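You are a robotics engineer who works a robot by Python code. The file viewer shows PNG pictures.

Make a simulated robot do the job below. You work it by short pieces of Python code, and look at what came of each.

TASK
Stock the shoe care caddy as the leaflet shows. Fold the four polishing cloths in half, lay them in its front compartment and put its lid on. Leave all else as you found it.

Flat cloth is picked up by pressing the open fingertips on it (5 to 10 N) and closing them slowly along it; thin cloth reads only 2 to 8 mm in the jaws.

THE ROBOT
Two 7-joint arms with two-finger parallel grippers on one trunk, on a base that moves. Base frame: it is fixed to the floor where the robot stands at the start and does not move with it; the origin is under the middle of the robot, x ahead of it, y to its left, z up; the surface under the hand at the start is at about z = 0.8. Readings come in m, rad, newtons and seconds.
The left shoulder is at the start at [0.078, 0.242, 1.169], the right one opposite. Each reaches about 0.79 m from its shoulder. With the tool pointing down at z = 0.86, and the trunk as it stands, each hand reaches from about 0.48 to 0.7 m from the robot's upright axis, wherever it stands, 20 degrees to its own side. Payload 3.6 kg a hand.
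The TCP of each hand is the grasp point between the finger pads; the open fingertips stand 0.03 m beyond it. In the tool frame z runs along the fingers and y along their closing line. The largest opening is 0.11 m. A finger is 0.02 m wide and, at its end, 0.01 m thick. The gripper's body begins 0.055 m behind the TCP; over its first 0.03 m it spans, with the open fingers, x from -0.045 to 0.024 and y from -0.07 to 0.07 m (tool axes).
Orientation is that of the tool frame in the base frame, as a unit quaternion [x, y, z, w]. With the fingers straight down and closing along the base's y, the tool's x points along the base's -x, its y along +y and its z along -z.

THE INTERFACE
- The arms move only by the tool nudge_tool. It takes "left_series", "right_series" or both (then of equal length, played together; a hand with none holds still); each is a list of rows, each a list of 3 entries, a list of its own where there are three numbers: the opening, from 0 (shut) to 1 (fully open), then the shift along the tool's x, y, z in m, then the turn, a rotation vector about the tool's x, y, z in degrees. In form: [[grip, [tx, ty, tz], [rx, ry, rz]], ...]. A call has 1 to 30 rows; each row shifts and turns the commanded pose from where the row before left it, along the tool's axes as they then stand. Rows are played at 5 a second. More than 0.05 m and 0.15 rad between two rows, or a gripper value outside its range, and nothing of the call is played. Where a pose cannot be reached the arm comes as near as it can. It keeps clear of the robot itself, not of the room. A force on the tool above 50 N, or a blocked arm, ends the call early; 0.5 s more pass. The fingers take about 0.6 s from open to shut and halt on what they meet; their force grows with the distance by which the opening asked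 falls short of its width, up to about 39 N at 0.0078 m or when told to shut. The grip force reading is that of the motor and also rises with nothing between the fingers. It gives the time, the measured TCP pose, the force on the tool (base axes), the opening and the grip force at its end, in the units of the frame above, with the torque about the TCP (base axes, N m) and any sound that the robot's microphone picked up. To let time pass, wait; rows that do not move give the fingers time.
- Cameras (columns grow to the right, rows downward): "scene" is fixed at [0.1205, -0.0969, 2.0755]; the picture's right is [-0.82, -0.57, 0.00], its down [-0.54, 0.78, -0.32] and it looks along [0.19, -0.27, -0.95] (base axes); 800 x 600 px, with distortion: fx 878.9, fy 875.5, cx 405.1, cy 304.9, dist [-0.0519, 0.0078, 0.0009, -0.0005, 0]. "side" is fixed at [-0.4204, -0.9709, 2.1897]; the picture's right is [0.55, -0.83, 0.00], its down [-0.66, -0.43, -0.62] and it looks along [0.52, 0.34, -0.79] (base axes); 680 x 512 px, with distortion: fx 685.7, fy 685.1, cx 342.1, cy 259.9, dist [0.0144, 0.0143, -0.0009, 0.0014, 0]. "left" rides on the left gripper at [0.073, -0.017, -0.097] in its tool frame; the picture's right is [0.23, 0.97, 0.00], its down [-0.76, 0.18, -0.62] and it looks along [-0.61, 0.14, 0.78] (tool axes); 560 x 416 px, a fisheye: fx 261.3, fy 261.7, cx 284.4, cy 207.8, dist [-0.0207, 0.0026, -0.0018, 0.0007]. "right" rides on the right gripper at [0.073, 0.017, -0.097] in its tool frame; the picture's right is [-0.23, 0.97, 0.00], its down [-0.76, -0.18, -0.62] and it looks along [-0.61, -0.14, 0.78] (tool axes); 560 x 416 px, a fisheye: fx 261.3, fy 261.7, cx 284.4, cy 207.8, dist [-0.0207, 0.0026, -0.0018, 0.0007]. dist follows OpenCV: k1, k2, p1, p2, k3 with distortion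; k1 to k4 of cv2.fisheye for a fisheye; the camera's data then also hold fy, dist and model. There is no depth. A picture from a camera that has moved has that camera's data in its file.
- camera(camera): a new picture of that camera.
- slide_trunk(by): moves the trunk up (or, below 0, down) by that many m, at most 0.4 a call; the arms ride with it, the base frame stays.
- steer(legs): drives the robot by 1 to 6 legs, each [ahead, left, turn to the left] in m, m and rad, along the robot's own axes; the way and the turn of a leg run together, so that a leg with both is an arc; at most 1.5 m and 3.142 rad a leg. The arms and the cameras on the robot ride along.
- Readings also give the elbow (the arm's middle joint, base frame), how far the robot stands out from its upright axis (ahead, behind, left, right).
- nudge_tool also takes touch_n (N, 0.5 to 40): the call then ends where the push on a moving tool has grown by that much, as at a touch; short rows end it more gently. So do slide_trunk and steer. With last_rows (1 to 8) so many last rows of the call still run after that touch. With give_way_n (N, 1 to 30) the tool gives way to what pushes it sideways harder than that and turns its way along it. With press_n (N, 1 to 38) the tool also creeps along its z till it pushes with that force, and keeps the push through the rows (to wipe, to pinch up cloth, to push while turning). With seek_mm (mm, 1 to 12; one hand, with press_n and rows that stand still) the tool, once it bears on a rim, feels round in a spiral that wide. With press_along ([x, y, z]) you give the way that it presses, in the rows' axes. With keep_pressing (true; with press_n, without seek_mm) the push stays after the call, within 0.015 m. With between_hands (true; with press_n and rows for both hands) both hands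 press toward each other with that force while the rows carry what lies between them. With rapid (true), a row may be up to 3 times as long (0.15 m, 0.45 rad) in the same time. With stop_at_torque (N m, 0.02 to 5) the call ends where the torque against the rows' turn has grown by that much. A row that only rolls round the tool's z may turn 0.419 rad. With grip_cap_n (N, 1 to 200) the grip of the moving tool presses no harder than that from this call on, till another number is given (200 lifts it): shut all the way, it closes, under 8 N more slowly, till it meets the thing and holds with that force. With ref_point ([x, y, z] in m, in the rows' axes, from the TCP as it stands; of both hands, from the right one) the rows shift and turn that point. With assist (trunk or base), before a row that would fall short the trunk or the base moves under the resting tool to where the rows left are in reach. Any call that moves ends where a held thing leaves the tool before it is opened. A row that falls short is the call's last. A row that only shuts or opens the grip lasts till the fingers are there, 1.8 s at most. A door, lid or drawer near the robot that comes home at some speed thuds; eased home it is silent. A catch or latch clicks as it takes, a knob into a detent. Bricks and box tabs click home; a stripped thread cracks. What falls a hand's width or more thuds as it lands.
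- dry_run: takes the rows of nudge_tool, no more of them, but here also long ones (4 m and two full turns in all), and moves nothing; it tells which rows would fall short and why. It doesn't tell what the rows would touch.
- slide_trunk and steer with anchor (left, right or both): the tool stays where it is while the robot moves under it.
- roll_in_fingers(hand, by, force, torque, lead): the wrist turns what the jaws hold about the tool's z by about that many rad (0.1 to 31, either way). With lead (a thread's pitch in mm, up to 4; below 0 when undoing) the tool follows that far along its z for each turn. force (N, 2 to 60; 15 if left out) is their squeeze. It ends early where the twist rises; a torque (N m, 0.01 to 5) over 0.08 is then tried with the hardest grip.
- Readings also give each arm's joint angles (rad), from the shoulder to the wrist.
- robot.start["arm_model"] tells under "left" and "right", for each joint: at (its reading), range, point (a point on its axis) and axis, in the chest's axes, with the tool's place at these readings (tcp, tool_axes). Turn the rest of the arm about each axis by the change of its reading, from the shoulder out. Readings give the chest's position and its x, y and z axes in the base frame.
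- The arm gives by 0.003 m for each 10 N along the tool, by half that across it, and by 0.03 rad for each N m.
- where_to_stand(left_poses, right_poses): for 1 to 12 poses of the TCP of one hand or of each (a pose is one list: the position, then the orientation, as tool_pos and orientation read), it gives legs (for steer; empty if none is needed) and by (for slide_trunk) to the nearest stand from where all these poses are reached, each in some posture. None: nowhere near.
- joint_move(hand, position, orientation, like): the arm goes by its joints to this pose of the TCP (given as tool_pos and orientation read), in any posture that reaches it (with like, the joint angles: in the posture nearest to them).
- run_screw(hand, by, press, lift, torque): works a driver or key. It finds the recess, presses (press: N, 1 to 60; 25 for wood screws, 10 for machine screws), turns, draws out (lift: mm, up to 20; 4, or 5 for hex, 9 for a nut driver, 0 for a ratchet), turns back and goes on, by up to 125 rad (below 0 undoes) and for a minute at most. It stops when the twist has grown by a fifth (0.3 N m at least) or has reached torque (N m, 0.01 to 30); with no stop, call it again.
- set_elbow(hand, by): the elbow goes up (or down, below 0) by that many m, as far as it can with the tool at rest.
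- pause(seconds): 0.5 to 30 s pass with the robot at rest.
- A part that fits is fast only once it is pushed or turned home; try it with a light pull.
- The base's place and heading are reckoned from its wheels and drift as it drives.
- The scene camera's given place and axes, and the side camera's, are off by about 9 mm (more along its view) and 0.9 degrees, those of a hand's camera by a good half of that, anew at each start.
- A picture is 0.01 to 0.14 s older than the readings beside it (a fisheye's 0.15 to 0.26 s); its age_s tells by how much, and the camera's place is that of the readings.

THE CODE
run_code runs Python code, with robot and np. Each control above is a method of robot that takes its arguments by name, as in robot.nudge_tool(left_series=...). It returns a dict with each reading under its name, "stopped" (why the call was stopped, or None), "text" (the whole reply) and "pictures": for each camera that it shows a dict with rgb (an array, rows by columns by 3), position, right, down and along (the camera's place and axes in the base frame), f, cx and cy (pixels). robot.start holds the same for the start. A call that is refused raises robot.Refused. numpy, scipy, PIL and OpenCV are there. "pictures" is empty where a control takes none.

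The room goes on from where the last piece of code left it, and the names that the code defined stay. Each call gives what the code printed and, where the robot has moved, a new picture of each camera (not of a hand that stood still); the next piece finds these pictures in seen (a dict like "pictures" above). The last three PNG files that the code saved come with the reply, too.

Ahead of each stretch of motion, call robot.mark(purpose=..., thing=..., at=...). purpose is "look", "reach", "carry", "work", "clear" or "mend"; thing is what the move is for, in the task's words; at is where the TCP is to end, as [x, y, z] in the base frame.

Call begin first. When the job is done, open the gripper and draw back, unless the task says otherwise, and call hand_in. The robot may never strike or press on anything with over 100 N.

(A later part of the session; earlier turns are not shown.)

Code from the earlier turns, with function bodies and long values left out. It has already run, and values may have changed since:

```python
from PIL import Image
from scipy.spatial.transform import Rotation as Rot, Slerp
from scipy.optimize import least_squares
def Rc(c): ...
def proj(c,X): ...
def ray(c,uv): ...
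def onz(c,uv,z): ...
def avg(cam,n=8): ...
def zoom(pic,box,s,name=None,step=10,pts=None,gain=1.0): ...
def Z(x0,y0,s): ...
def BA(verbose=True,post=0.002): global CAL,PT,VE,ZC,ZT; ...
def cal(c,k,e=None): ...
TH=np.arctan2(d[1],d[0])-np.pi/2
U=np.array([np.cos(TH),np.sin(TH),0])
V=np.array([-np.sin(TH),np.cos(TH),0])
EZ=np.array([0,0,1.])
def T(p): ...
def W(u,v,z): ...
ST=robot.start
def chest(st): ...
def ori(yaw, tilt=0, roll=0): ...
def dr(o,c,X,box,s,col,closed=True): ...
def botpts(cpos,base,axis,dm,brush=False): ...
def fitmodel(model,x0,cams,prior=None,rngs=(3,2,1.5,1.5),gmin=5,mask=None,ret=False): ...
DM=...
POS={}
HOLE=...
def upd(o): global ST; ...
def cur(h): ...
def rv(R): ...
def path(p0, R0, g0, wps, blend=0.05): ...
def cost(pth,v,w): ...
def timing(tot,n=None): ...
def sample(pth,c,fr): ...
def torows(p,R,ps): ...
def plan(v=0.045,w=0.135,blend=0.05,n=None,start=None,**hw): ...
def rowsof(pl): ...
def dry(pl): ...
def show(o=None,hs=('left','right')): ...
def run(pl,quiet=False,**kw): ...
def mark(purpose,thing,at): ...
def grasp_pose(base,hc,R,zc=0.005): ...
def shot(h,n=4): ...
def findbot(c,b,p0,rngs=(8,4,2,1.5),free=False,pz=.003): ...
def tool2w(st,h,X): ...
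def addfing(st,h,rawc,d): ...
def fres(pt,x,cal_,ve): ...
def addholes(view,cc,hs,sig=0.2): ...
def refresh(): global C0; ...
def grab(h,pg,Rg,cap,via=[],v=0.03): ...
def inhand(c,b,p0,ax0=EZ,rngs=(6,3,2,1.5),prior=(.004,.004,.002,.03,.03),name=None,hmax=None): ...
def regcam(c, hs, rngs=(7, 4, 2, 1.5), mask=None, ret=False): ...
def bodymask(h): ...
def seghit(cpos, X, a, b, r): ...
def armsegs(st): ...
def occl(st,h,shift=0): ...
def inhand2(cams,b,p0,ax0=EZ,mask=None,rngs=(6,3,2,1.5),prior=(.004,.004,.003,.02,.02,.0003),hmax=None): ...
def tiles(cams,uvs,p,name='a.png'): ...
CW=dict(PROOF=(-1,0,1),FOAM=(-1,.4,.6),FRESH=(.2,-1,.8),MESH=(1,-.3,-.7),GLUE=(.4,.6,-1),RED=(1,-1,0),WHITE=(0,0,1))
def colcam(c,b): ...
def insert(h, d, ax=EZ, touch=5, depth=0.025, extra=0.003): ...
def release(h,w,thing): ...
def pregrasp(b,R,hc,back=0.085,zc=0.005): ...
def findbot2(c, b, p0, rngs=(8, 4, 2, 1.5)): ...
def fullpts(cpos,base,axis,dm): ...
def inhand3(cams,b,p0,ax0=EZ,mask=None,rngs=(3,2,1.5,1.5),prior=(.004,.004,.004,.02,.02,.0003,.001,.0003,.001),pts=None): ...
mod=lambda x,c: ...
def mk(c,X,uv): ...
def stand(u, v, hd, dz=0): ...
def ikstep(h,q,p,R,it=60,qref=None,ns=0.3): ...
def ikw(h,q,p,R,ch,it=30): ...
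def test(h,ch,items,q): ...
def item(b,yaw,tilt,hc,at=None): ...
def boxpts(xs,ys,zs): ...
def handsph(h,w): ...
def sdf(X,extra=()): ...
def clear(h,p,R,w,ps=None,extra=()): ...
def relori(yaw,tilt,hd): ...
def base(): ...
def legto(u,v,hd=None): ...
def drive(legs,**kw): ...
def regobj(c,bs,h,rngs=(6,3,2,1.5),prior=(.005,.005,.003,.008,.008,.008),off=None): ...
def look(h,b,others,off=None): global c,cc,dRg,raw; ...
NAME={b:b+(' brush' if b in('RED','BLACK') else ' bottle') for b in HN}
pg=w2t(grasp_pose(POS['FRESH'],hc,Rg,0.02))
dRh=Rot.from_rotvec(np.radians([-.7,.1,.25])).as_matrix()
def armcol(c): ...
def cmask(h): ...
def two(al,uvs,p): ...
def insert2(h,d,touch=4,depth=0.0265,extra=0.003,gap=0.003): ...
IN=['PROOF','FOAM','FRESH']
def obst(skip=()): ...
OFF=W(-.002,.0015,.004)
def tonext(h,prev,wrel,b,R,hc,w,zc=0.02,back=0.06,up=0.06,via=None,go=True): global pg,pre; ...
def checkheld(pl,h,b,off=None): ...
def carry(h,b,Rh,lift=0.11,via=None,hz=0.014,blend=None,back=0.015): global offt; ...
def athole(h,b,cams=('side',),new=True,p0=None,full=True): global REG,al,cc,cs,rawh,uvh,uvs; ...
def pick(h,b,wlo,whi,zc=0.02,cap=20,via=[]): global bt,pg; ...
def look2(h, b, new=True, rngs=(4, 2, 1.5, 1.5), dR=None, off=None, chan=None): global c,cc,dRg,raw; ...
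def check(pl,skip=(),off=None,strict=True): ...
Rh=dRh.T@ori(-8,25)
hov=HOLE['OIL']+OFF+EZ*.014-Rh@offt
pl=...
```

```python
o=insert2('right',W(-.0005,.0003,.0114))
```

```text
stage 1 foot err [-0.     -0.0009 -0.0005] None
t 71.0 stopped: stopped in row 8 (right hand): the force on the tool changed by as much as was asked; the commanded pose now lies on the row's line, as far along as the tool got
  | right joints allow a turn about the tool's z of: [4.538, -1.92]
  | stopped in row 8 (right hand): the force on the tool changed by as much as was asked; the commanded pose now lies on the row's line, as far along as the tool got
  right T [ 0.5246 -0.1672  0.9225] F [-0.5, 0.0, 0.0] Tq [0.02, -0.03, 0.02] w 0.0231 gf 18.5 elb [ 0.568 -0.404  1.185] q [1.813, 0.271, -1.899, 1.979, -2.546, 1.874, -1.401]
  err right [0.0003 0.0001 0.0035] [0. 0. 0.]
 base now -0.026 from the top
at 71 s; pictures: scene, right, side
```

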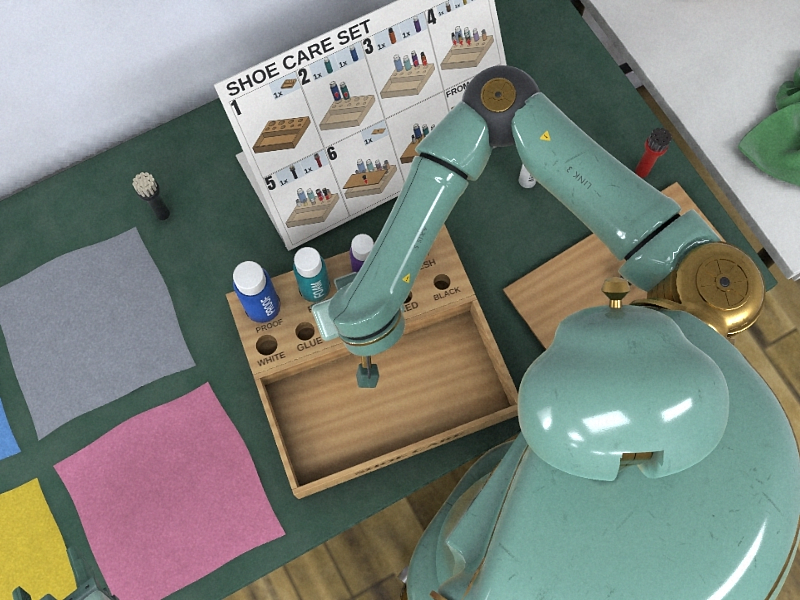

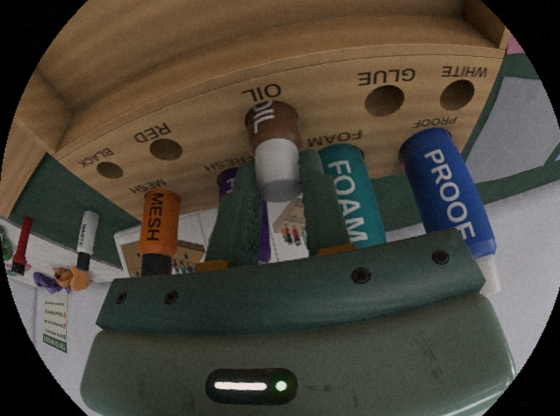

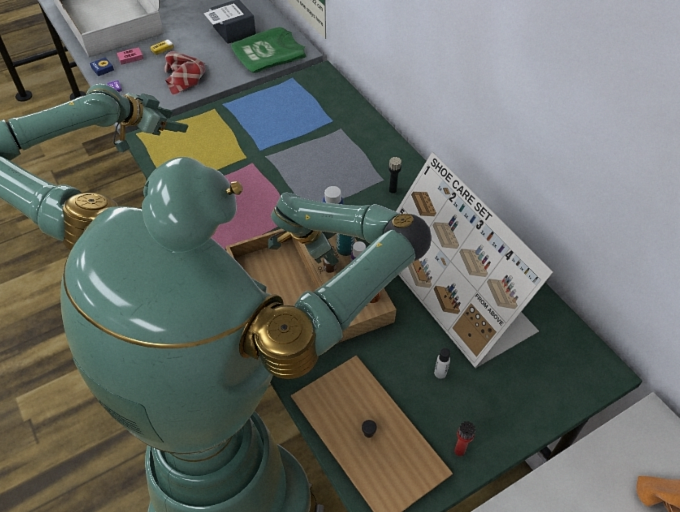

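```python
IN.append('OIL'); OFF=W(-.0025,.0015,.0037)
Rg=ori(-10,16); hc=DM['WHITE'][1]+0.016
pl=tonext('right','OIL',0.04,'WHITE',dRh.T@Rg,hc,0.042,up=0.075,via=[(W(.53,-.29,1.015),None,None),(W(.595,-.45,1.0),dRh.T@Rg,None)],go=False)
if check(pl,['OIL'])>.012:
    release('right',0.04,NAME['OIL']); mark('reach',NAME['WHITE'],pg+OFF); o=run(pl)
    DM['WHITE']=np.array([.014,.0675,.0106,.0926])
    w2t=look2('right','WHITE',rngs=(5,3,2,1.5)); print(T(w2t(POS['WHITE'])-POS['WHITE']))
```

```text
check right 12 rows; near {'FOAM': 0.032, 'FRESH': 0.035, 'MESH': 0.039, 'WHITE': 0.039} ik err 0.0000 margin 0.10
 check right 12 rows; near {'FOAM': 0.032, 'FRESH': 0.035, 'MESH': 0.039, 'WHITE': 0.039} ik err 0.0000 margin 0.10
t 74.6 stopped: None
  | right joints allow a turn about the tool's z of: [5.411, -0.524]
  right T [ 0.5939 -0.5223  0.9637] F [0.2, -0.6, 0.0] Tq [0.07, 0.03, 0.01] w 0.043 gf 0.1 elb [ 0.397 -0.765  1.159] q [2.07, 1.66, -1.984, 2.363, -2.454, 1.765, -2.351]
  err right [ 0.0014 -0.      0.0004] [-0.08  0.24  0.27]
  WHITE [ 0.0026 -0.0029 -0.0008] [0.0144 0.0657 0.0106 0.0918] [0.0006 0.0006 0.0016] 0.19
[-0.0005  0.0004  0.0028]
at 75 s; pictures: scene, right, side, a.png
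```

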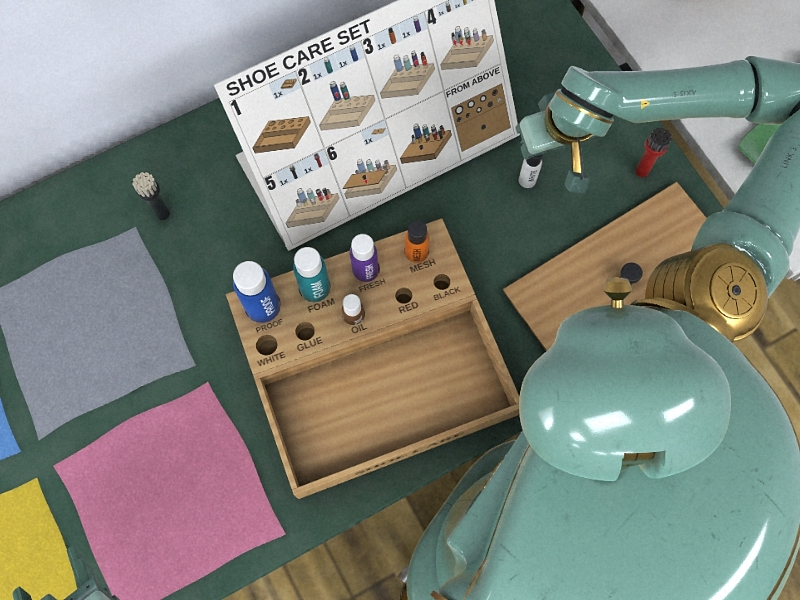

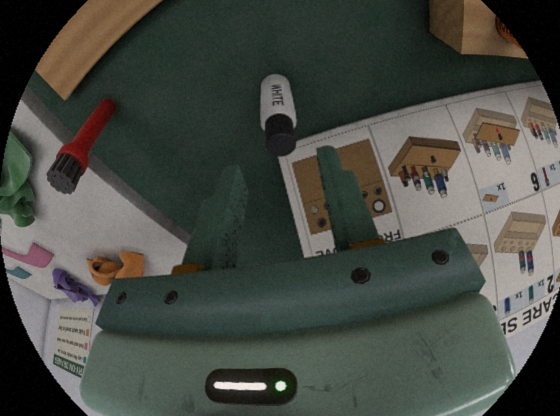

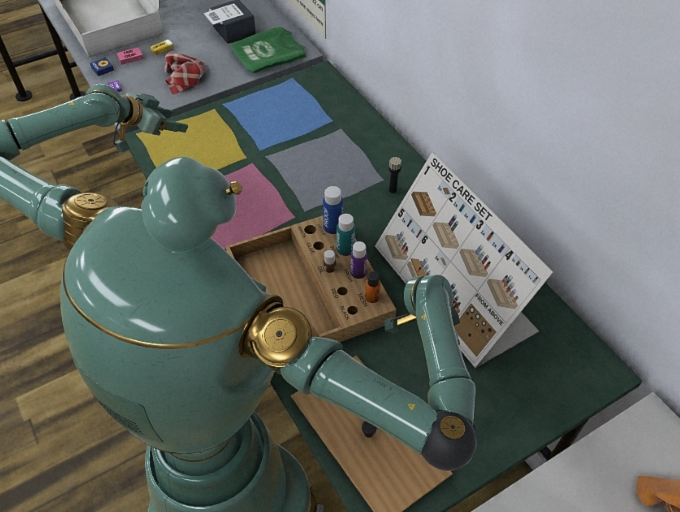

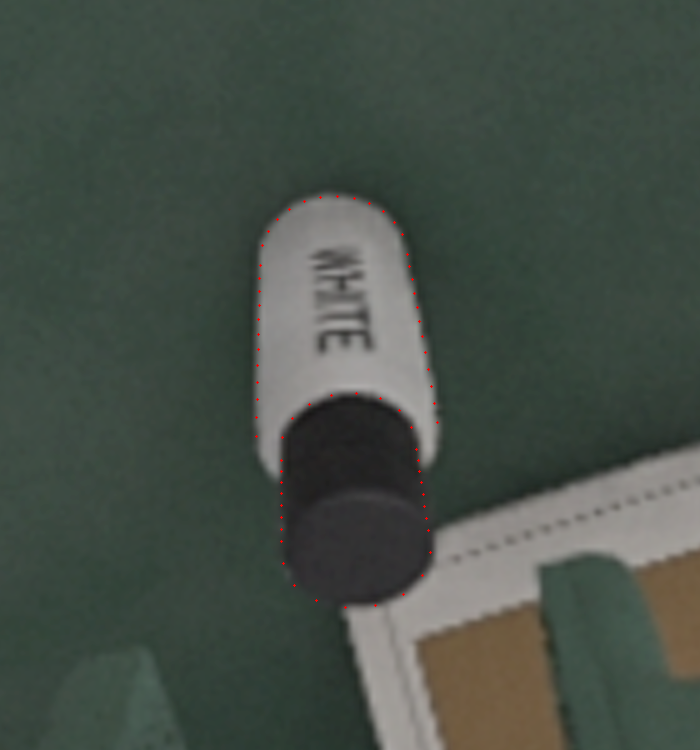

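```python
Rh=dRh.T@ori(5,16)
print(clear('right',grasp_pose(HOLE['WHITE']-EZ*.027,hc,ori(5,16),.02),ori(5,16),.04,None,obst(['WHITE'])))
pick('right','WHITE',.017,.023)
DM['WHITE']=np.array([.0141,.0662,.0106,.092])
o=carry('right','WHITE',Rh,lift=.12,back=.015,via=lambda hov:[(W(.555,-.39,1.05),None,None),(W(.505,-.24,1.05),None,None),(hov+[0,0,0.055]-0.025*V-0.018*U,None,None)],blend=[.06,.06,.06,.035])
d,ax=athole('right','WHITE')
```

```text
{'leaf': 0.17, 'wall': 0.421, 'table': 0.098, 'PROOF': 0.017, 'FOAM': 0.038, 'FRESH': 0.107, 'MESH': 0.184, 'GLUE': 0.37, 'OIL': 0.076, 'RED': 0.577, 'BLACK': 0.266}
t 76.8 stopped: None
  | right joints allow a turn about the tool's z of: [5.236, -0.698]
  right T [ 0.6111 -0.5267  0.9051] F [-0.2, -0.2, 0.1] Tq [0.02, -0.03, 0.02] w 0.0214 gf 13.4 elb [ 0.411 -0.757  1.16 ] q [1.939, 1.6, -2.086, 2.264, -2.492, 1.504, -2.201]
  err right [ 0.0002 -0.0002  0.0005] [-0.27 -0.21 -0.23]
 check right 16 rows; near {'PROOF': 0.017} ik err 0.0000 margin 0.08
 held near {'PROOF': 0.023, 'FOAM': 0.037, 'FRESH': 0.036, 'MESH': 0.018, 'OIL': 0.028, 'caddy': np.float64(0.018)}
t 80.6 stopped: None
  | right joints allow a turn about the tool's z of: [5.236, -1.222]
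  right T [ 0.5442 -0.0405  0.9778] F [-0.2, -0.3, -0.3] Tq [0.04, -0.02, 0.01] w 0.0212 gf 18.6 elb [ 0.536 -0.33   1.202] q [1.852, 0.019, -1.751, 1.436, -2.238, 1.747, -1.897]
  err right [-0.0018 -0.      0.0024] [ 0.17  0.07 -0.02]
 reg shift [0.0023 0.0009 0.0004] rot [-0.35  0.28  0.23] med 0.13 n 133
 told-true TCP [-0.0047  0.0008  0.0034] expected base [-0.0001  0.0002  0.0167]
 dr 0.0000 sd [0.0002 0.0001 0.0003 0.0076 0.0045 0.0001] e 0.09
 ddm [-0.0002  0.0015 -0.0002  0.0004] sd [0.0009 0.0005 0.0018 0.0054 0.0035] e 0.15
1 full [-0.0014  0.0003  0.0202] [-0.0138 -0.0157  0.9998]
 dr -0.0000 sd [0.0002 0.0001 0.0003 0.008  0.0049 0.    ] e 0.13
2 body [0.0001 0.0001 0.0172] [-0.0289 -0.0108  0.9995]
 ddm [ 0.0001  0.0021 -0.      0.0013] sd [0.0002 0.0001 0.0003 0.0043 0.0028] e 0.17
2 full [0.     0.0002 0.0174] [-0.0067 -0.0165  0.9998]
at 81 s; pictures: scene, right, side, a.png
```

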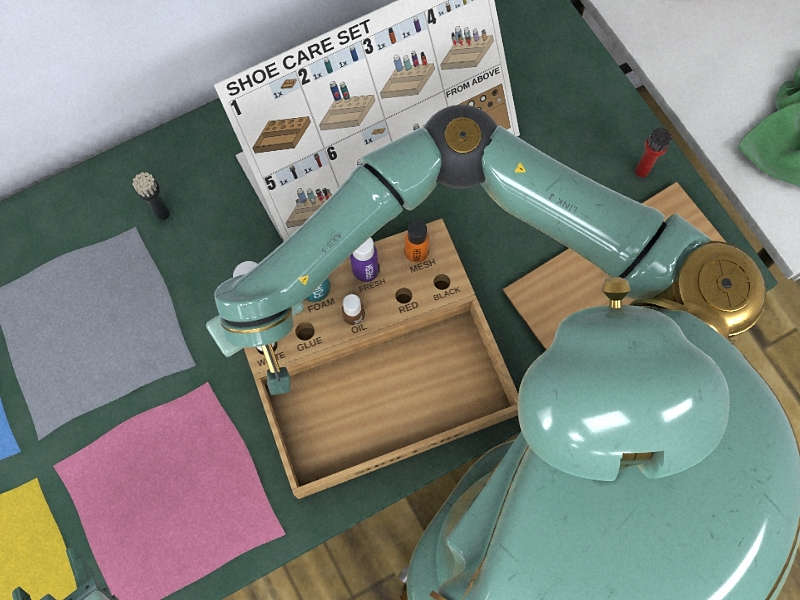

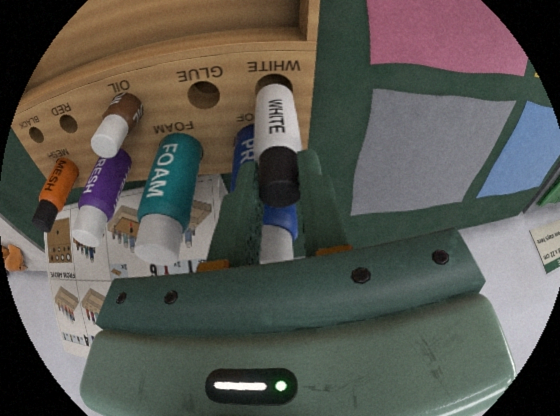

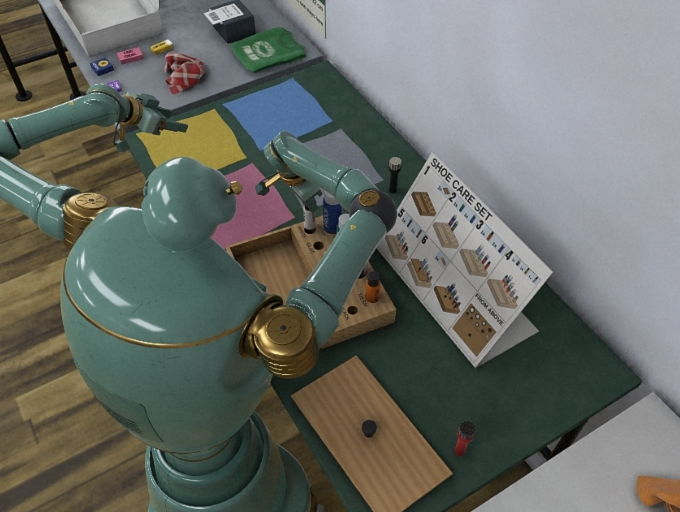

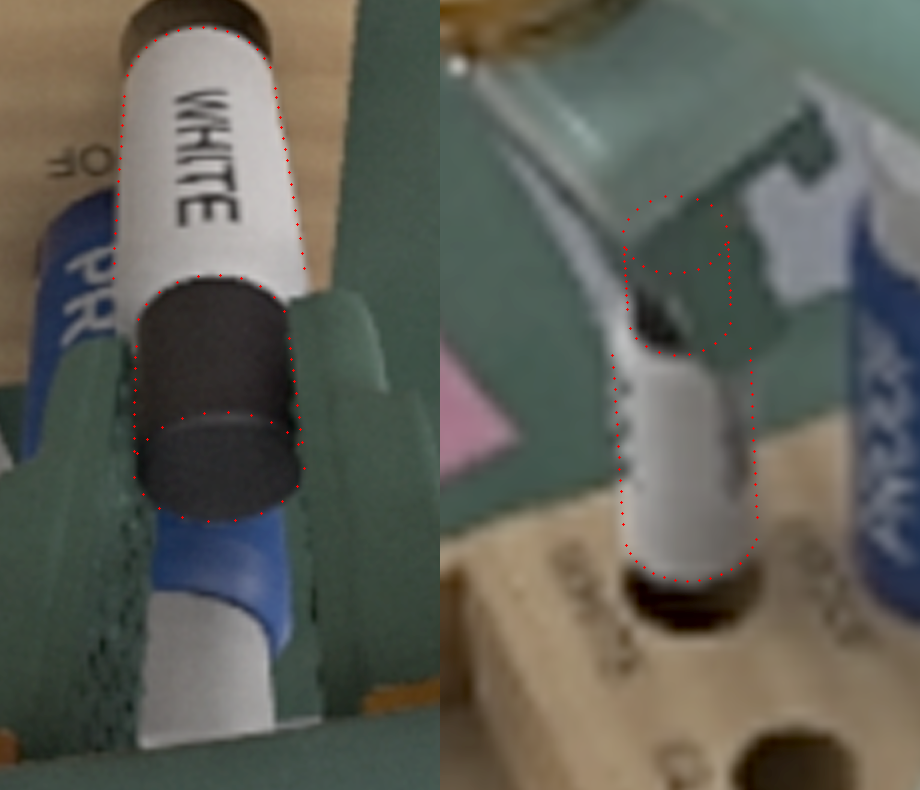

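```python
o=insert2('right',W(0.0002,.0002,.0172))
```

```text
stage 1 foot err [ 0.0011  0.0002 -0.0012] None
t 83.9 stopped: stopped in row 8 (right hand): the force on the tool changed by as much as was asked; the commanded pose now lies on the row's line, as far along as the tool got
  | right joints allow a turn about the tool's z of: [5.061, -1.222]
  | stopped in row 8 (right hand): the force on the tool changed by as much as was asked; the commanded pose now lies on the row's line, as far along as the tool got
  right T [ 0.5437 -0.041   0.9353] F [1.0, 0.6, 0.0] Tq [0.07, -0.11, 0.01] w 0.0212 gf 18.8 elb [ 0.538 -0.329  1.177] q [1.777, 0.012, -1.792, 1.431, -2.281, 1.677, -1.84]
  err right [-0.0004 -0.0003  0.0042] [ 0.11 -0.13 -0.09]
 base now -0.0253 from the top
at 84 s; pictures: scene, right, side
```

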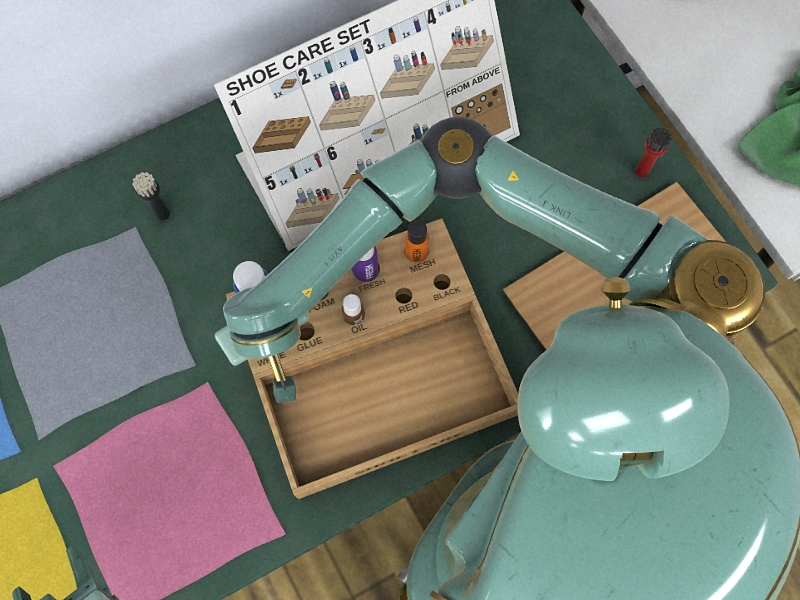

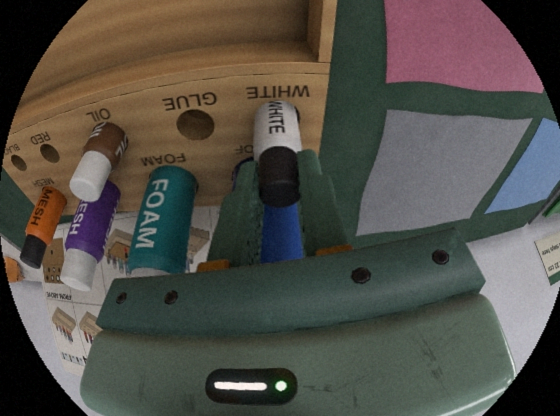

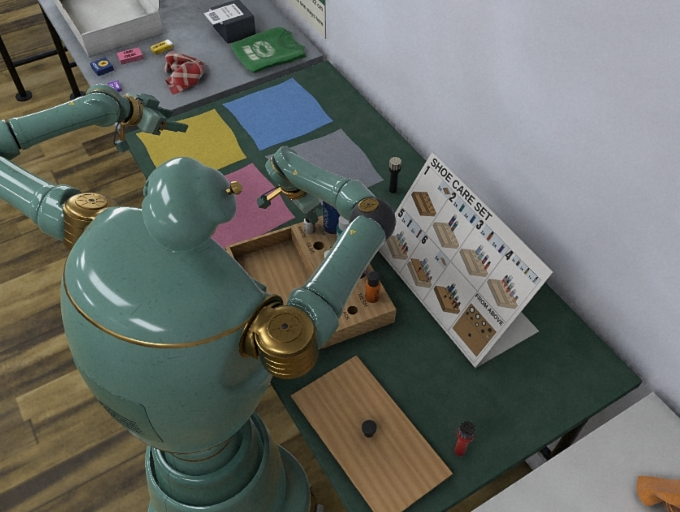

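```python
IN.append('WHITE')
s_=cal(avg('side',4),'side'); o_=zoom(s_,(40,240,380,512),3.5,None,0,gain=1.4); bx=np.r_[base()[:2],0]; a=np.linspace(0,2*np.pi,60)
for z,r,col in[(0.6,0.12,(0,0,255)),(0.8,0.13,(255,255,0)),(0.86,0.15,(255,128,0)),(0.95,0.17,(255,0,0))]:
    dr(o_,s_,bx+np.c_[r*np.cos(a),r*np.sin(a),z+0*a],(40,240),3.5,col)
Image.fromarray(o_).save('a.png')
def it2(nm,p,yaw,tilt,hc,zc): R=ori(yaw,tilt); return (nm,grasp_pose(p,hc,R,zc),R)
for s in[(.105,-.07,-42),(.10,-.10,-20),(.10,-.10,-10)]:
    print(s); ch=stand(*s)
    test('left',ch,[it2('G pre',POS['GLUE']+W(-.05,.08,.06),-60,55,.075,.015),it2('G',POS['GLUE'],-62,55,.075,.015)][:2 if s[2]<-30 else 0]+[it2('Gh%d'%y,HOLE['GLUE'],y,55,.075,.015) for y in(-25,-8,10)]+[it2('B',POS['BLACK'],-25,25,.09,.015),it2('Bh',HOLE['BLACK'],-45,25,.09,.015)],ST['left_joint angles'])
    if s[2]>-30: test('right',ch,[it2('R',POS['RED'],-50,25,.09,.015),it2('Rh',HOLE['RED'],-15,25,.09,.015)],ST['right_joint angles'])
```

```text
(0.105, -0.07, -42)
G pre    e 0.0000 mg 0.93 [ 1.17  1.33 -1.25  1.49  1.93 -0.47 -0.3 ] elb [0.59 0.22 1.12] d 0.481
G        e 0.0000 mg 0.86 [ 1.09  0.89 -0.99  0.94  2.   -0.65 -0.6 ] elb [0.61 0.1  1.05] d 0.561
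Gh-25    e 0.1304 mg 0.00 [ 0.04  1.06 -0.71  2.51  0.43 -2.19  2.13] elb [0.5  0.25 1.  ] d 0.242
Gh-8     e 0.0783 mg 0.00 [-0.1   0.37 -0.52  2.51  0.1  -2.31  1.7 ] elb [0.35 0.16 0.88] d 0.242
Gh10     e 0.0206 mg 0.00 [-0.07 -0.03 -0.49  2.51 -0.29 -2.27  1.56] elb [0.28 0.07 0.86] d 0.242
B        e 0.0000 mg 0.73 [ 0.46  0.61  0.41  1.66  1.23 -2.13  0.7 ] elb [0.53 0.13 0.94] d 0.449
Bh       e 0.0000 mg 0.33 [ 1.33  0.56 -1.28  2.18  1.66 -2.19  2.17] elb [ 0.62 -0.01  1.07] d 0.330
(0.1, -0.1, -20)
Gh-25    e 0.0324 mg 0.00 [ 0.92  0.84 -1.37  2.51  0.64 -2.04  2.07] elb [0.48 0.25 1.01] d 0.242
Gh-8     e 0.0000 mg 0.01 [ 0.41  0.42 -0.91  2.51  0.48 -2.42  1.89] elb [0.38 0.17 0.89] d 0.244
Gh10     e 0.0000 mg 0.16 [ 0.2   0.   -0.74  2.36 -0.06 -2.33  1.62] elb [0.28 0.07 0.86] d 0.284
B        e 0.0000 mg 0.80 [ 0.93  0.4  -0.16  1.26  1.07 -1.9   0.55] elb [0.51 0.13 0.98] d 0.519
Bh       e 0.0000 mg 0.53 [ 1.26  0.13 -1.23  1.89  1.54 -2.18  1.81] elb [0.53 0.02 1.03] d 0.399
R        e 0.0000 mg 0.59 [ 1.77  0.93 -1.94  1.45 -2.27  1.23 -2.27] elb [ 0.21 -0.65  1.17] d 0.489
Rh       e 0.0000 mg 0.50 [ 2.01  0.17 -1.95  2.01 -2.34  1.48 -1.73] elb [ 0.37 -0.48  1.24] d 0.372
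(0.1, -0.1, -10)
Gh-25    e 0.0000 mg 0.06 [ 0.99  0.65 -1.39  2.45  0.65 -1.93  1.91] elb [0.45 0.25 0.99] d 0.258
Gh-8     e 0.0000 mg 0.14 [ 0.62  0.34 -1.09  2.37  0.56 -2.36  1.91] elb [0.38 0.18 0.9 ] d 0.281
Gh10     e 0.0000 mg 0.30 [ 0.34 -0.03 -0.89  2.22  0.07 -2.35  1.69] elb [0.29 0.08 0.87] d 0.320
B        e 0.0000 mg 0.65 [ 1.15  0.25 -0.46  0.97  1.06 -1.69  0.47] elb [0.5  0.14 1.02] d 0.558
Bh       e 0.0000 mg 0.34 [ 1.32 -0.06 -1.31  1.7   1.48 -2.02  1.63] elb [0.5  0.03 1.05] d 0.439
R        e 0.0000 mg 0.49 [ 1.76  1.25 -1.9   1.62 -2.37  1.28 -2.26] elb [ 0.21 -0.66  1.16] d 0.455
Rh       e 0.0000 mg 0.33 [ 2.01  0.38 -1.98  2.18 -2.43  1.58 -1.64] elb [ 0.41 -0.49  1.24] d 0.330
at 84 s; pictures: a.png
```

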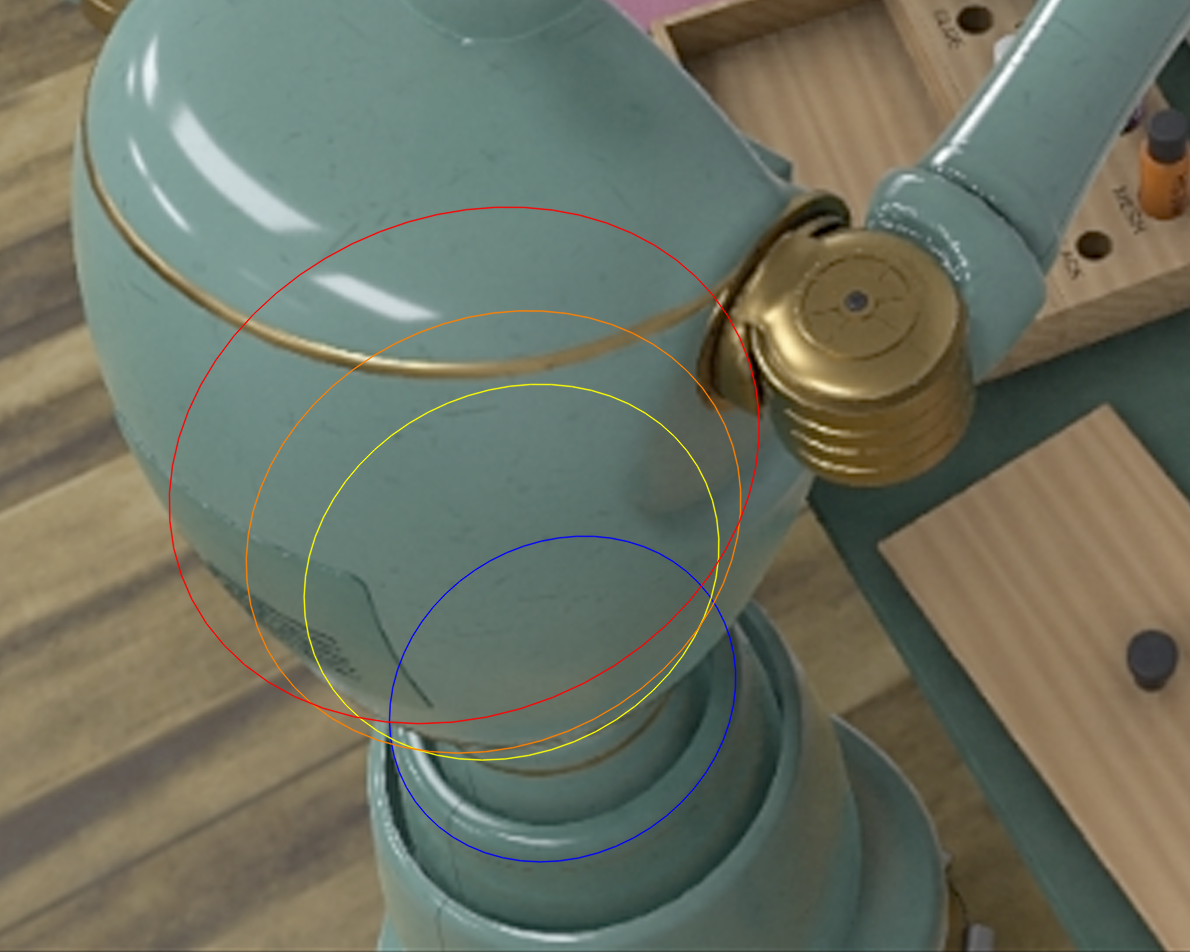

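```python
zz=Z(40,240,3.5)
for pt_ in[(812,485),(790,530),(765,575),(735,628),(690,678),(660,705),(300,680),(230,600),(170,510),(110,400),(75,250)]:
    d=ray(s_,zz(*pt_)); o0=s_['position']; t=np.linspace(1.2,2.4,1200); X=o0+t[:,None]*d; r=np.hypot(*(X[:,:2]-bx[:2]).T); i=r.argmin()
    print(pt_,'min r %.3f at z %.3f'%(r[i],X[i,2]),T(X[i]-bx)[:2].round(3),' r at z=.8,.86,.95,1.05:',[round(float(np.interp(-z,-X[:,2],r)),3) for z in(.8,.86,.95,1.05)])
c=cal(shot('left'),'left'); zoom(cal(avg('scene',3),'scene'),(380,280,800,600),3,'a.png',20)
```

```text
(812, 485) min r 0.194 at z 0.827 [ 0.183 -0.064]  r at z=.8,.86,.95,1.05: [0.194, 0.194, 0.205, 0.229]
(790, 530) min r 0.175 at z 0.765 [ 0.166 -0.054]  r at z=.8,.86,.95,1.05: [0.176, 0.182, 0.2, 0.23]
(765, 575) min r 0.153 at z 0.701 [ 0.147 -0.043]  r at z=.8,.86,.95,1.05: [0.161, 0.173, 0.198, 0.234]
(735, 628) min r 0.125 at z 0.623 [ 0.121 -0.031]  r at z=.8,.86,.95,1.05: [0.152, 0.17, 0.202, 0.242]
(690, 678) min r 0.086 at z 0.556 [ 0.084 -0.017]  r at z=.8,.86,.95,1.05: [0.143, 0.166, 0.204, 0.247]
(660, 705) min r 0.060 at z 0.524 [ 0.059 -0.01 ]  r at z=.8,.86,.95,1.05: [0.141, 0.166, 0.205, 0.25]
(300, 680) min r 0.143 at z 0.815 [-0.142 -0.014]  r at z=.8,.86,.95,1.05: [0.143, 0.145, 0.161, 0.193]
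(230, 600) min r 0.153 at z 0.941 [-0.152 -0.017]  r at z=.8,.86,.95,1.05: [0.175, 0.161, 0.153, 0.166]
(170, 510) min r 0.155 at z 1.052 [-0.154 -0.018]  r at z=.8,.86,.95,1.05: [0.228, 0.201, 0.169, 0.155]
(110, 400) min r 0.152 at z 1.163 [-0.151 -0.017]  r at z=.8,.86,.95,1.05: [0.307, 0.269, 0.218, 0.173]
(75, 250) min r 0.132 at z 1.268 [-0.131 -0.008]  r at z=.8,.86,.95,1.05: [0.411, 0.365, 0.297, 0.226]
at 84 s; pictures: a.png
```

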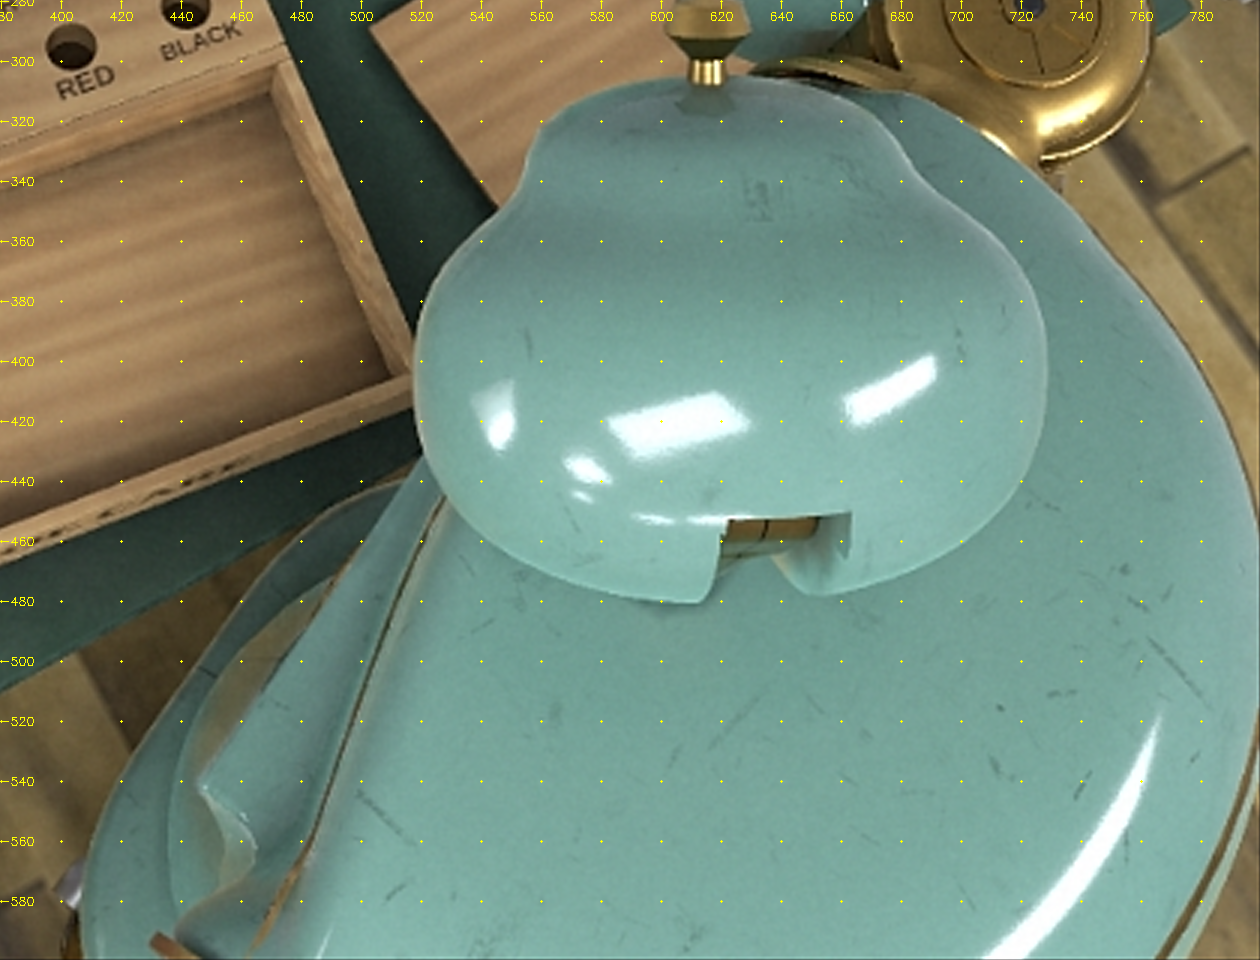

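```python
def rel2w(a,l,z):
    x,y,t=base(); return np.array([x+a*np.cos(t)-l*np.sin(t),y+a*np.sin(t)+l*np.cos(t),z])
def hd(): return np.degrees(base()[2]-TH)
def arc(leg,b=None,n=9):
    x,y,a=base() if b is None else b; out=[]
    for t in np.linspace(0,1,n):
        da=leg[2]*t; s_,c_=(np.sin(da)/leg[2],(1-np.cos(da))/leg[2]) if abs(leg[2])>1e-4 else (t,0)
        dl=np.array([[s_,-c_],[c_,s_]])@leg[:2]; out.append((*T([x+np.cos(a)*dl[0]-np.sin(a)*dl[1],y+np.sin(a)*dl[0]+np.cos(a)*dl[1],0])[:2],np.degrees(a+da-TH)))
    return np.array(out)
tp,tR=cur('right'); pR=rel2w(.48,-.28,1.05); RR_=ori(hd()-30,35)
pl=plan(start={'right':(tp,tR,.04)},right=[(tp-tR[:,2]*.1,tR,.04),(pR,RR_,.046)],blend=.04); print(T(pR))
leg=legto(.103,-.07,-42); print(leg); print(arc(leg).round(3))
if check(pl,['WHITE'])>.01:
    release('right',.04,NAME['WHITE']); mark('clear',NAME['WHITE'],pR); o=run(pl)
    mark('reach',NAME['GLUE'],POS['GLUE']+EZ*.085); o=drive([leg])
```

```text
[ 0.6458 -0.3447  1.05  ]
[-0.024407992699038244, 0.232558454458846, -1.163710242460482]
[[  0.093  -0.291  24.676]
 [  0.08   -0.264  16.341]
 [  0.071  -0.237   8.007]
 [  0.066  -0.208  -0.328]
 [  0.065  -0.179  -8.662]
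 [  0.068  -0.15  -16.997]
 [  0.076  -0.122 -25.331]
 [  0.088  -0.095 -33.666]
 [  0.103  -0.07  -42.   ]]
 check right 11 rows; near {'PROOF': 0.024} ik err 0.0000 margin 0.26
t 87.2 stopped: None
  | right joints allow a turn about the tool's z of: [5.236, -1.396]
  right T [ 0.6476 -0.3449  1.0506] F [-0.4, -0.2, -0.1] Tq [0.02, -0.05, 0.03] w 0.0462 gf 0.0 elb [ 0.531 -0.62   1.257] q [2.227, 0.946, -2.014, 2.241, -2.531, 1.813, -1.897]
  err right [ 0.0018 -0.0003  0.0006] [-0.04  0.32  0.23]
t 90.7 stopped: None
  left T [ 0.7342 -0.0859  1.0706] F [0.1, 0.5, 0.7] Tq [0.07, 0.02, -0.04] w 0.0601 gf 0.0 elb [0.526 0.297 1.194] q [1.33, 1.749, -1.141, 2.173, 1.651, -0.819, 0.492]
  right T [ 0.2647 -0.6011  1.0502] F [-0.3, 0.3, -0.1] Tq [-0.04, -0.03, 0.02] w 0.0462 gf 0.0 elb [-0.034 -0.596  1.258] q [2.227, 0.942, -2.016, 2.239, -2.532, 1.815, -1.897]
 base [ 0.1032 -0.0668  0.    ] -43.39 [0.0878, -0.1592, 1.1741] [0.52, 0.3, 0.62, 0.55]
at 91 s; pictures: scene, right, left, side
```

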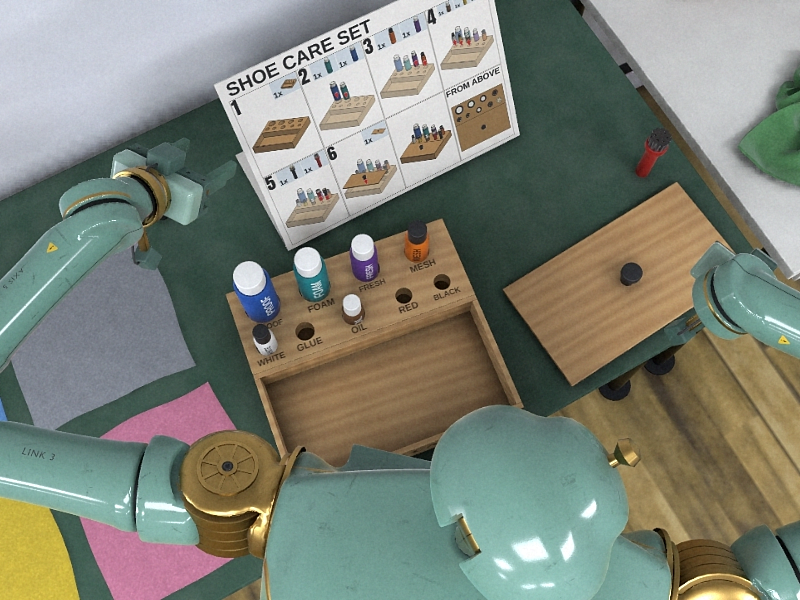

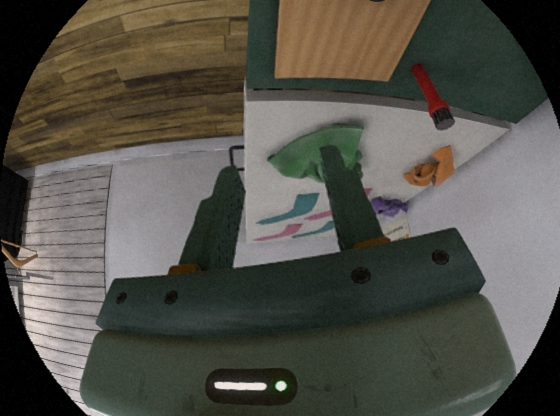

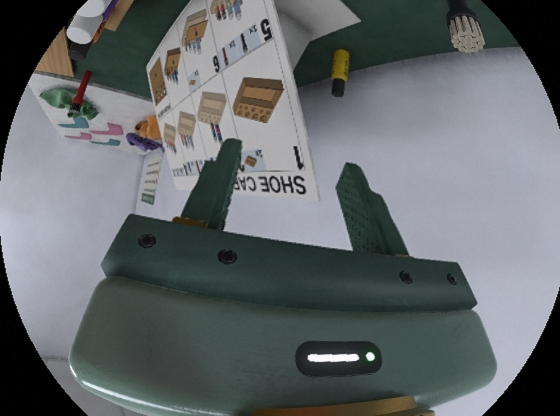

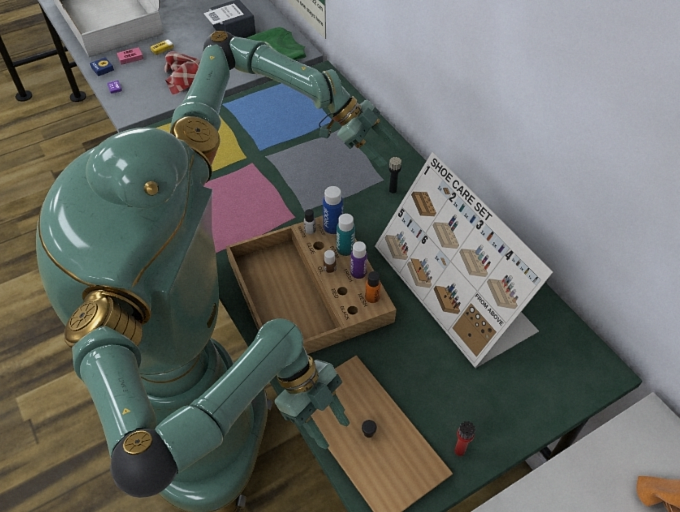

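```python
rawL=shot('left',6); c=cal(rawL,'left')
P3=dict(lfTL=PT['lfTL'],foot=W(.8833,-.1370,.801),tBLACK=POS['BLACK']+EZ*DM['BLACK'][3],tRED=POS['RED']+EZ*DM['RED'][3],lfBR=PT['lfBR'],lidBR=PT['lidBR'],tMESH=HOLE['MESH']+EZ*(DM['MESH'][3]-.0265),tFRESH=HOLE['FRESH']+EZ*(DM['FRESH'][3]-.0265),glue=POS['GLUE'],lfTR=W(.8409,-.559,1.0643))
for k in P3: print(k,proj(c,P3[k])[0].round(1))
zoom(c,(270,0,510,220),5,'a.png',10,proj(c,list(P3.values())),1.3)
zoom(c,(20,0,200,200),5,'b.png',10,proj(c,list(P3.values())),1.3)
```

```text
lfTL [339.1 208.2]
foot [379.5  21.9]
tBLACK [493.7  45.2]
tRED [ 81.8 109.5]
lfBR [156.7  64.4]
lidBR [81.8 74.3]
tMESH [84.7 49.5]
tFRESH [88.8 25.9]
glue [357.3  49.8]
lfTR [186.  190.8]
at 91 s; pictures: a.png, b.png
```

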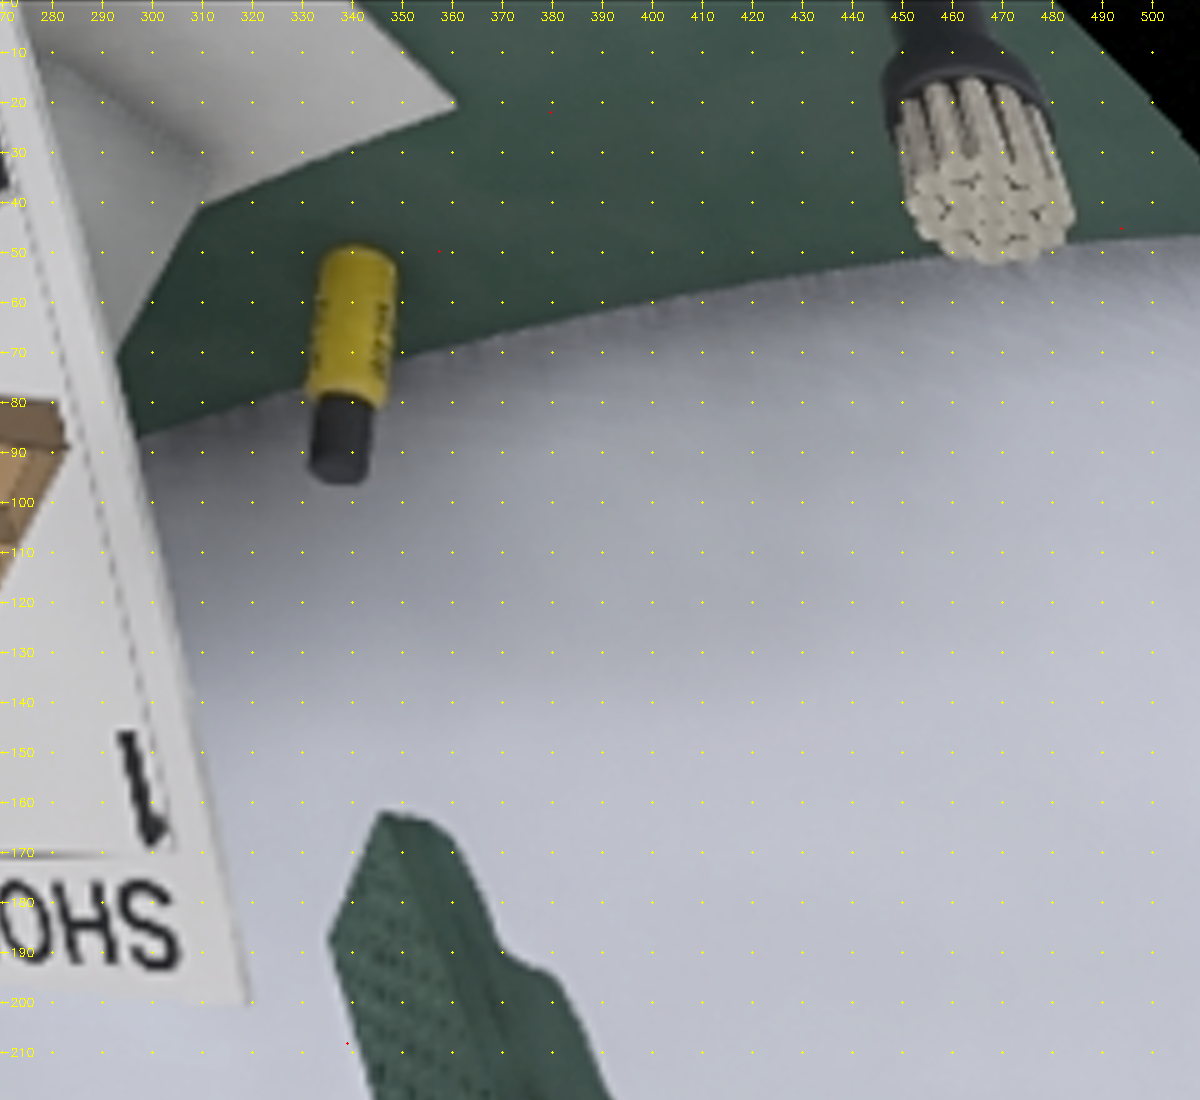

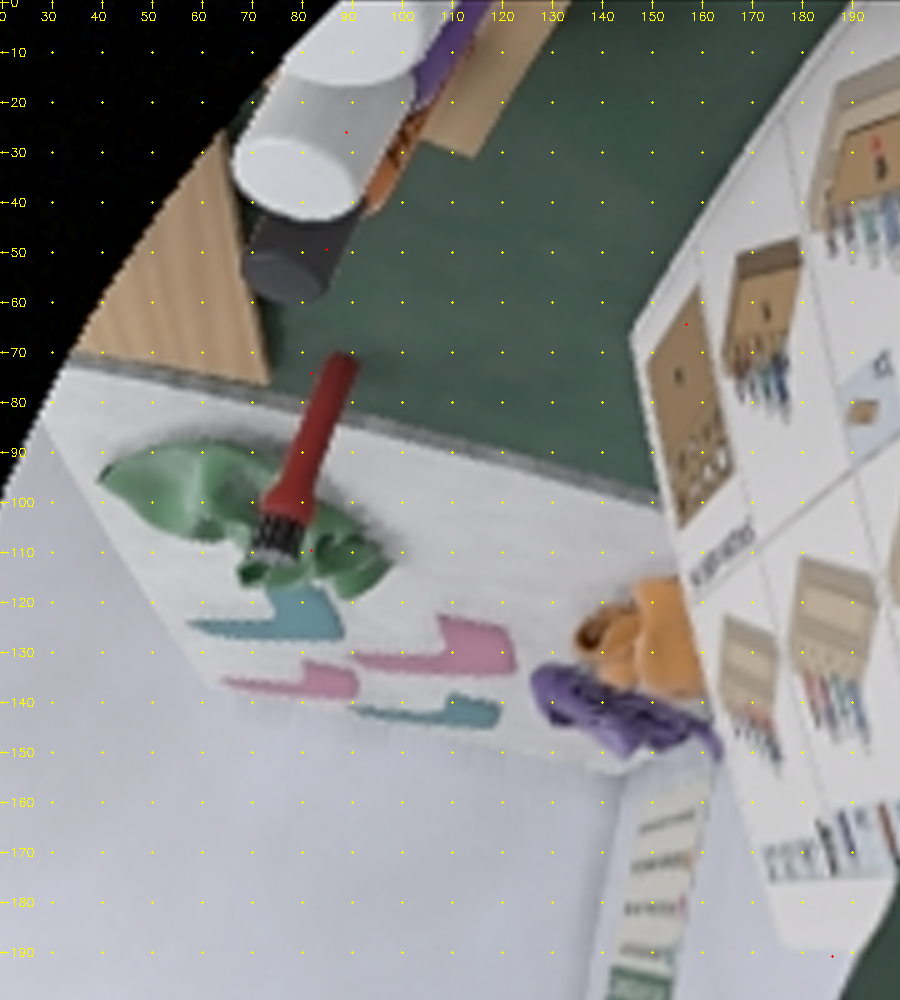

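```python
P3['cBR']=PT['cBR']
def pnp(c,d,P3,prior=(.03,.03,.004,.01,.01,.05),sig=.7):
    def mk(x):
        cc=dict(c); dR=Rot.from_rotvec(x[3:]).as_matrix(); cc['position']=c['position']+x[:3]; cc['right'],cc['down'],cc['along']=Rc(c)@dR.T; return cc
    X=np.array([P3[k] for k in d]); uv=np.array(list(d.values()),float)
    s=least_squares(lambda x:np.r_[(proj(mk(x),X)-uv).ravel()/sig,x/np.array(prior)],np.zeros(6),loss='soft_l1',x_scale=.001); x=s.x; cc=mk(x)
    print(' pnp shift',T(x[:3]),'rot',np.degrees(x[3:]).round(2),'res',dict(zip(d,np.linalg.norm(proj(cc,X)-uv,axis=1).round(1).tolist())))
    return cc
cc=pnp(c,dict(lfTL=(319.3,200.5),foot=(361.2,20.3),tBLACK=(467.7,42),tRED=(74.8,109),lfBR=(145.7,66.3),lidBR=(73.5,76.5),tMESH=(76,54.5),tFRESH=(79,35.3),lfTR=(175.8,188.7),cBR=(114,31)),P3)
def setframe(c,cc):
    # told <-> true, from one registered picture
    global DR,T2W,W2T
    DR=Rc(cc).T@Rc(c); a=c['position'].copy(); b=cc['position'].copy(); R_=DR.copy()
    T2W=lambda p:b+(np.asarray(p)-a)@R_.T; W2T=lambda p:a+(np.asarray(p)-b)@R_
setframe(c,cc); print('true TCP',T(T2W(cur('left')[0])),'true base',T(T2W(np.r_[base()[:2],.9])))
mod=lambda x,c:botpts(c['position'],x[:3],EZ,x[3:7])
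p0=onz(cc,(341.3,53),.8); print(T(p0))
x,sd,e=fitmodel(mod,[*p0,*DM['GLUE']],[cc],[.02,.02,.0002,.0004,.005,.002,.005],(4,2,1.5,1.5)); print(T(x[:3]),x[3:],sd,e)
POS['GLUE']=x[:3].copy(); DM['GLUE']=x[3:].copy()
print('strut foot',T(onz(cc,(309,41),.801)),'table back',[T(onz(cc,q,.8)) for q in((300,86),(400,60),(500,46.5))])
zoom(cc,(315,35,370,105),10,'a.png',10,proj(cc,mod(x,cc)[0]),1.3)
```

```text
pnp shift [-0.001   0.0173  0.0002] rot [-0.3  -1.26  1.67] res {'lfTL': 1.4, 'foot': 0.6, 'tBLACK': 0.6, 'tRED': 2.4, 'lfBR': 0.9, 'lidBR': 0.4, 'tMESH': 0.7, 'tFRESH': 1.1, 'lfTR': 0.9, 'cBR': 0.2}
true TCP [ 0.7362 -0.0661  1.0723] true base [ 0.1088 -0.0646  0.8878]
[ 0.9389 -0.2135  0.8   ]
[ 0.9398 -0.2143  0.8   ] [0.0126 0.0581 0.0096 0.083 ] [0.0002 0.0004 0.0002 0.0001 0.0003 0.0001 0.0003] 0.1257650420135859
strut foot [ 0.8842 -0.2378  0.801 ] table back [array([ 0.9951, -0.368 ,  0.8   ]), array([ 0.995 , -0.1298,  0.8   ]), array([0.9921, 0.0471, 0.8   ])]
at 91 s; pictures: a.png
```

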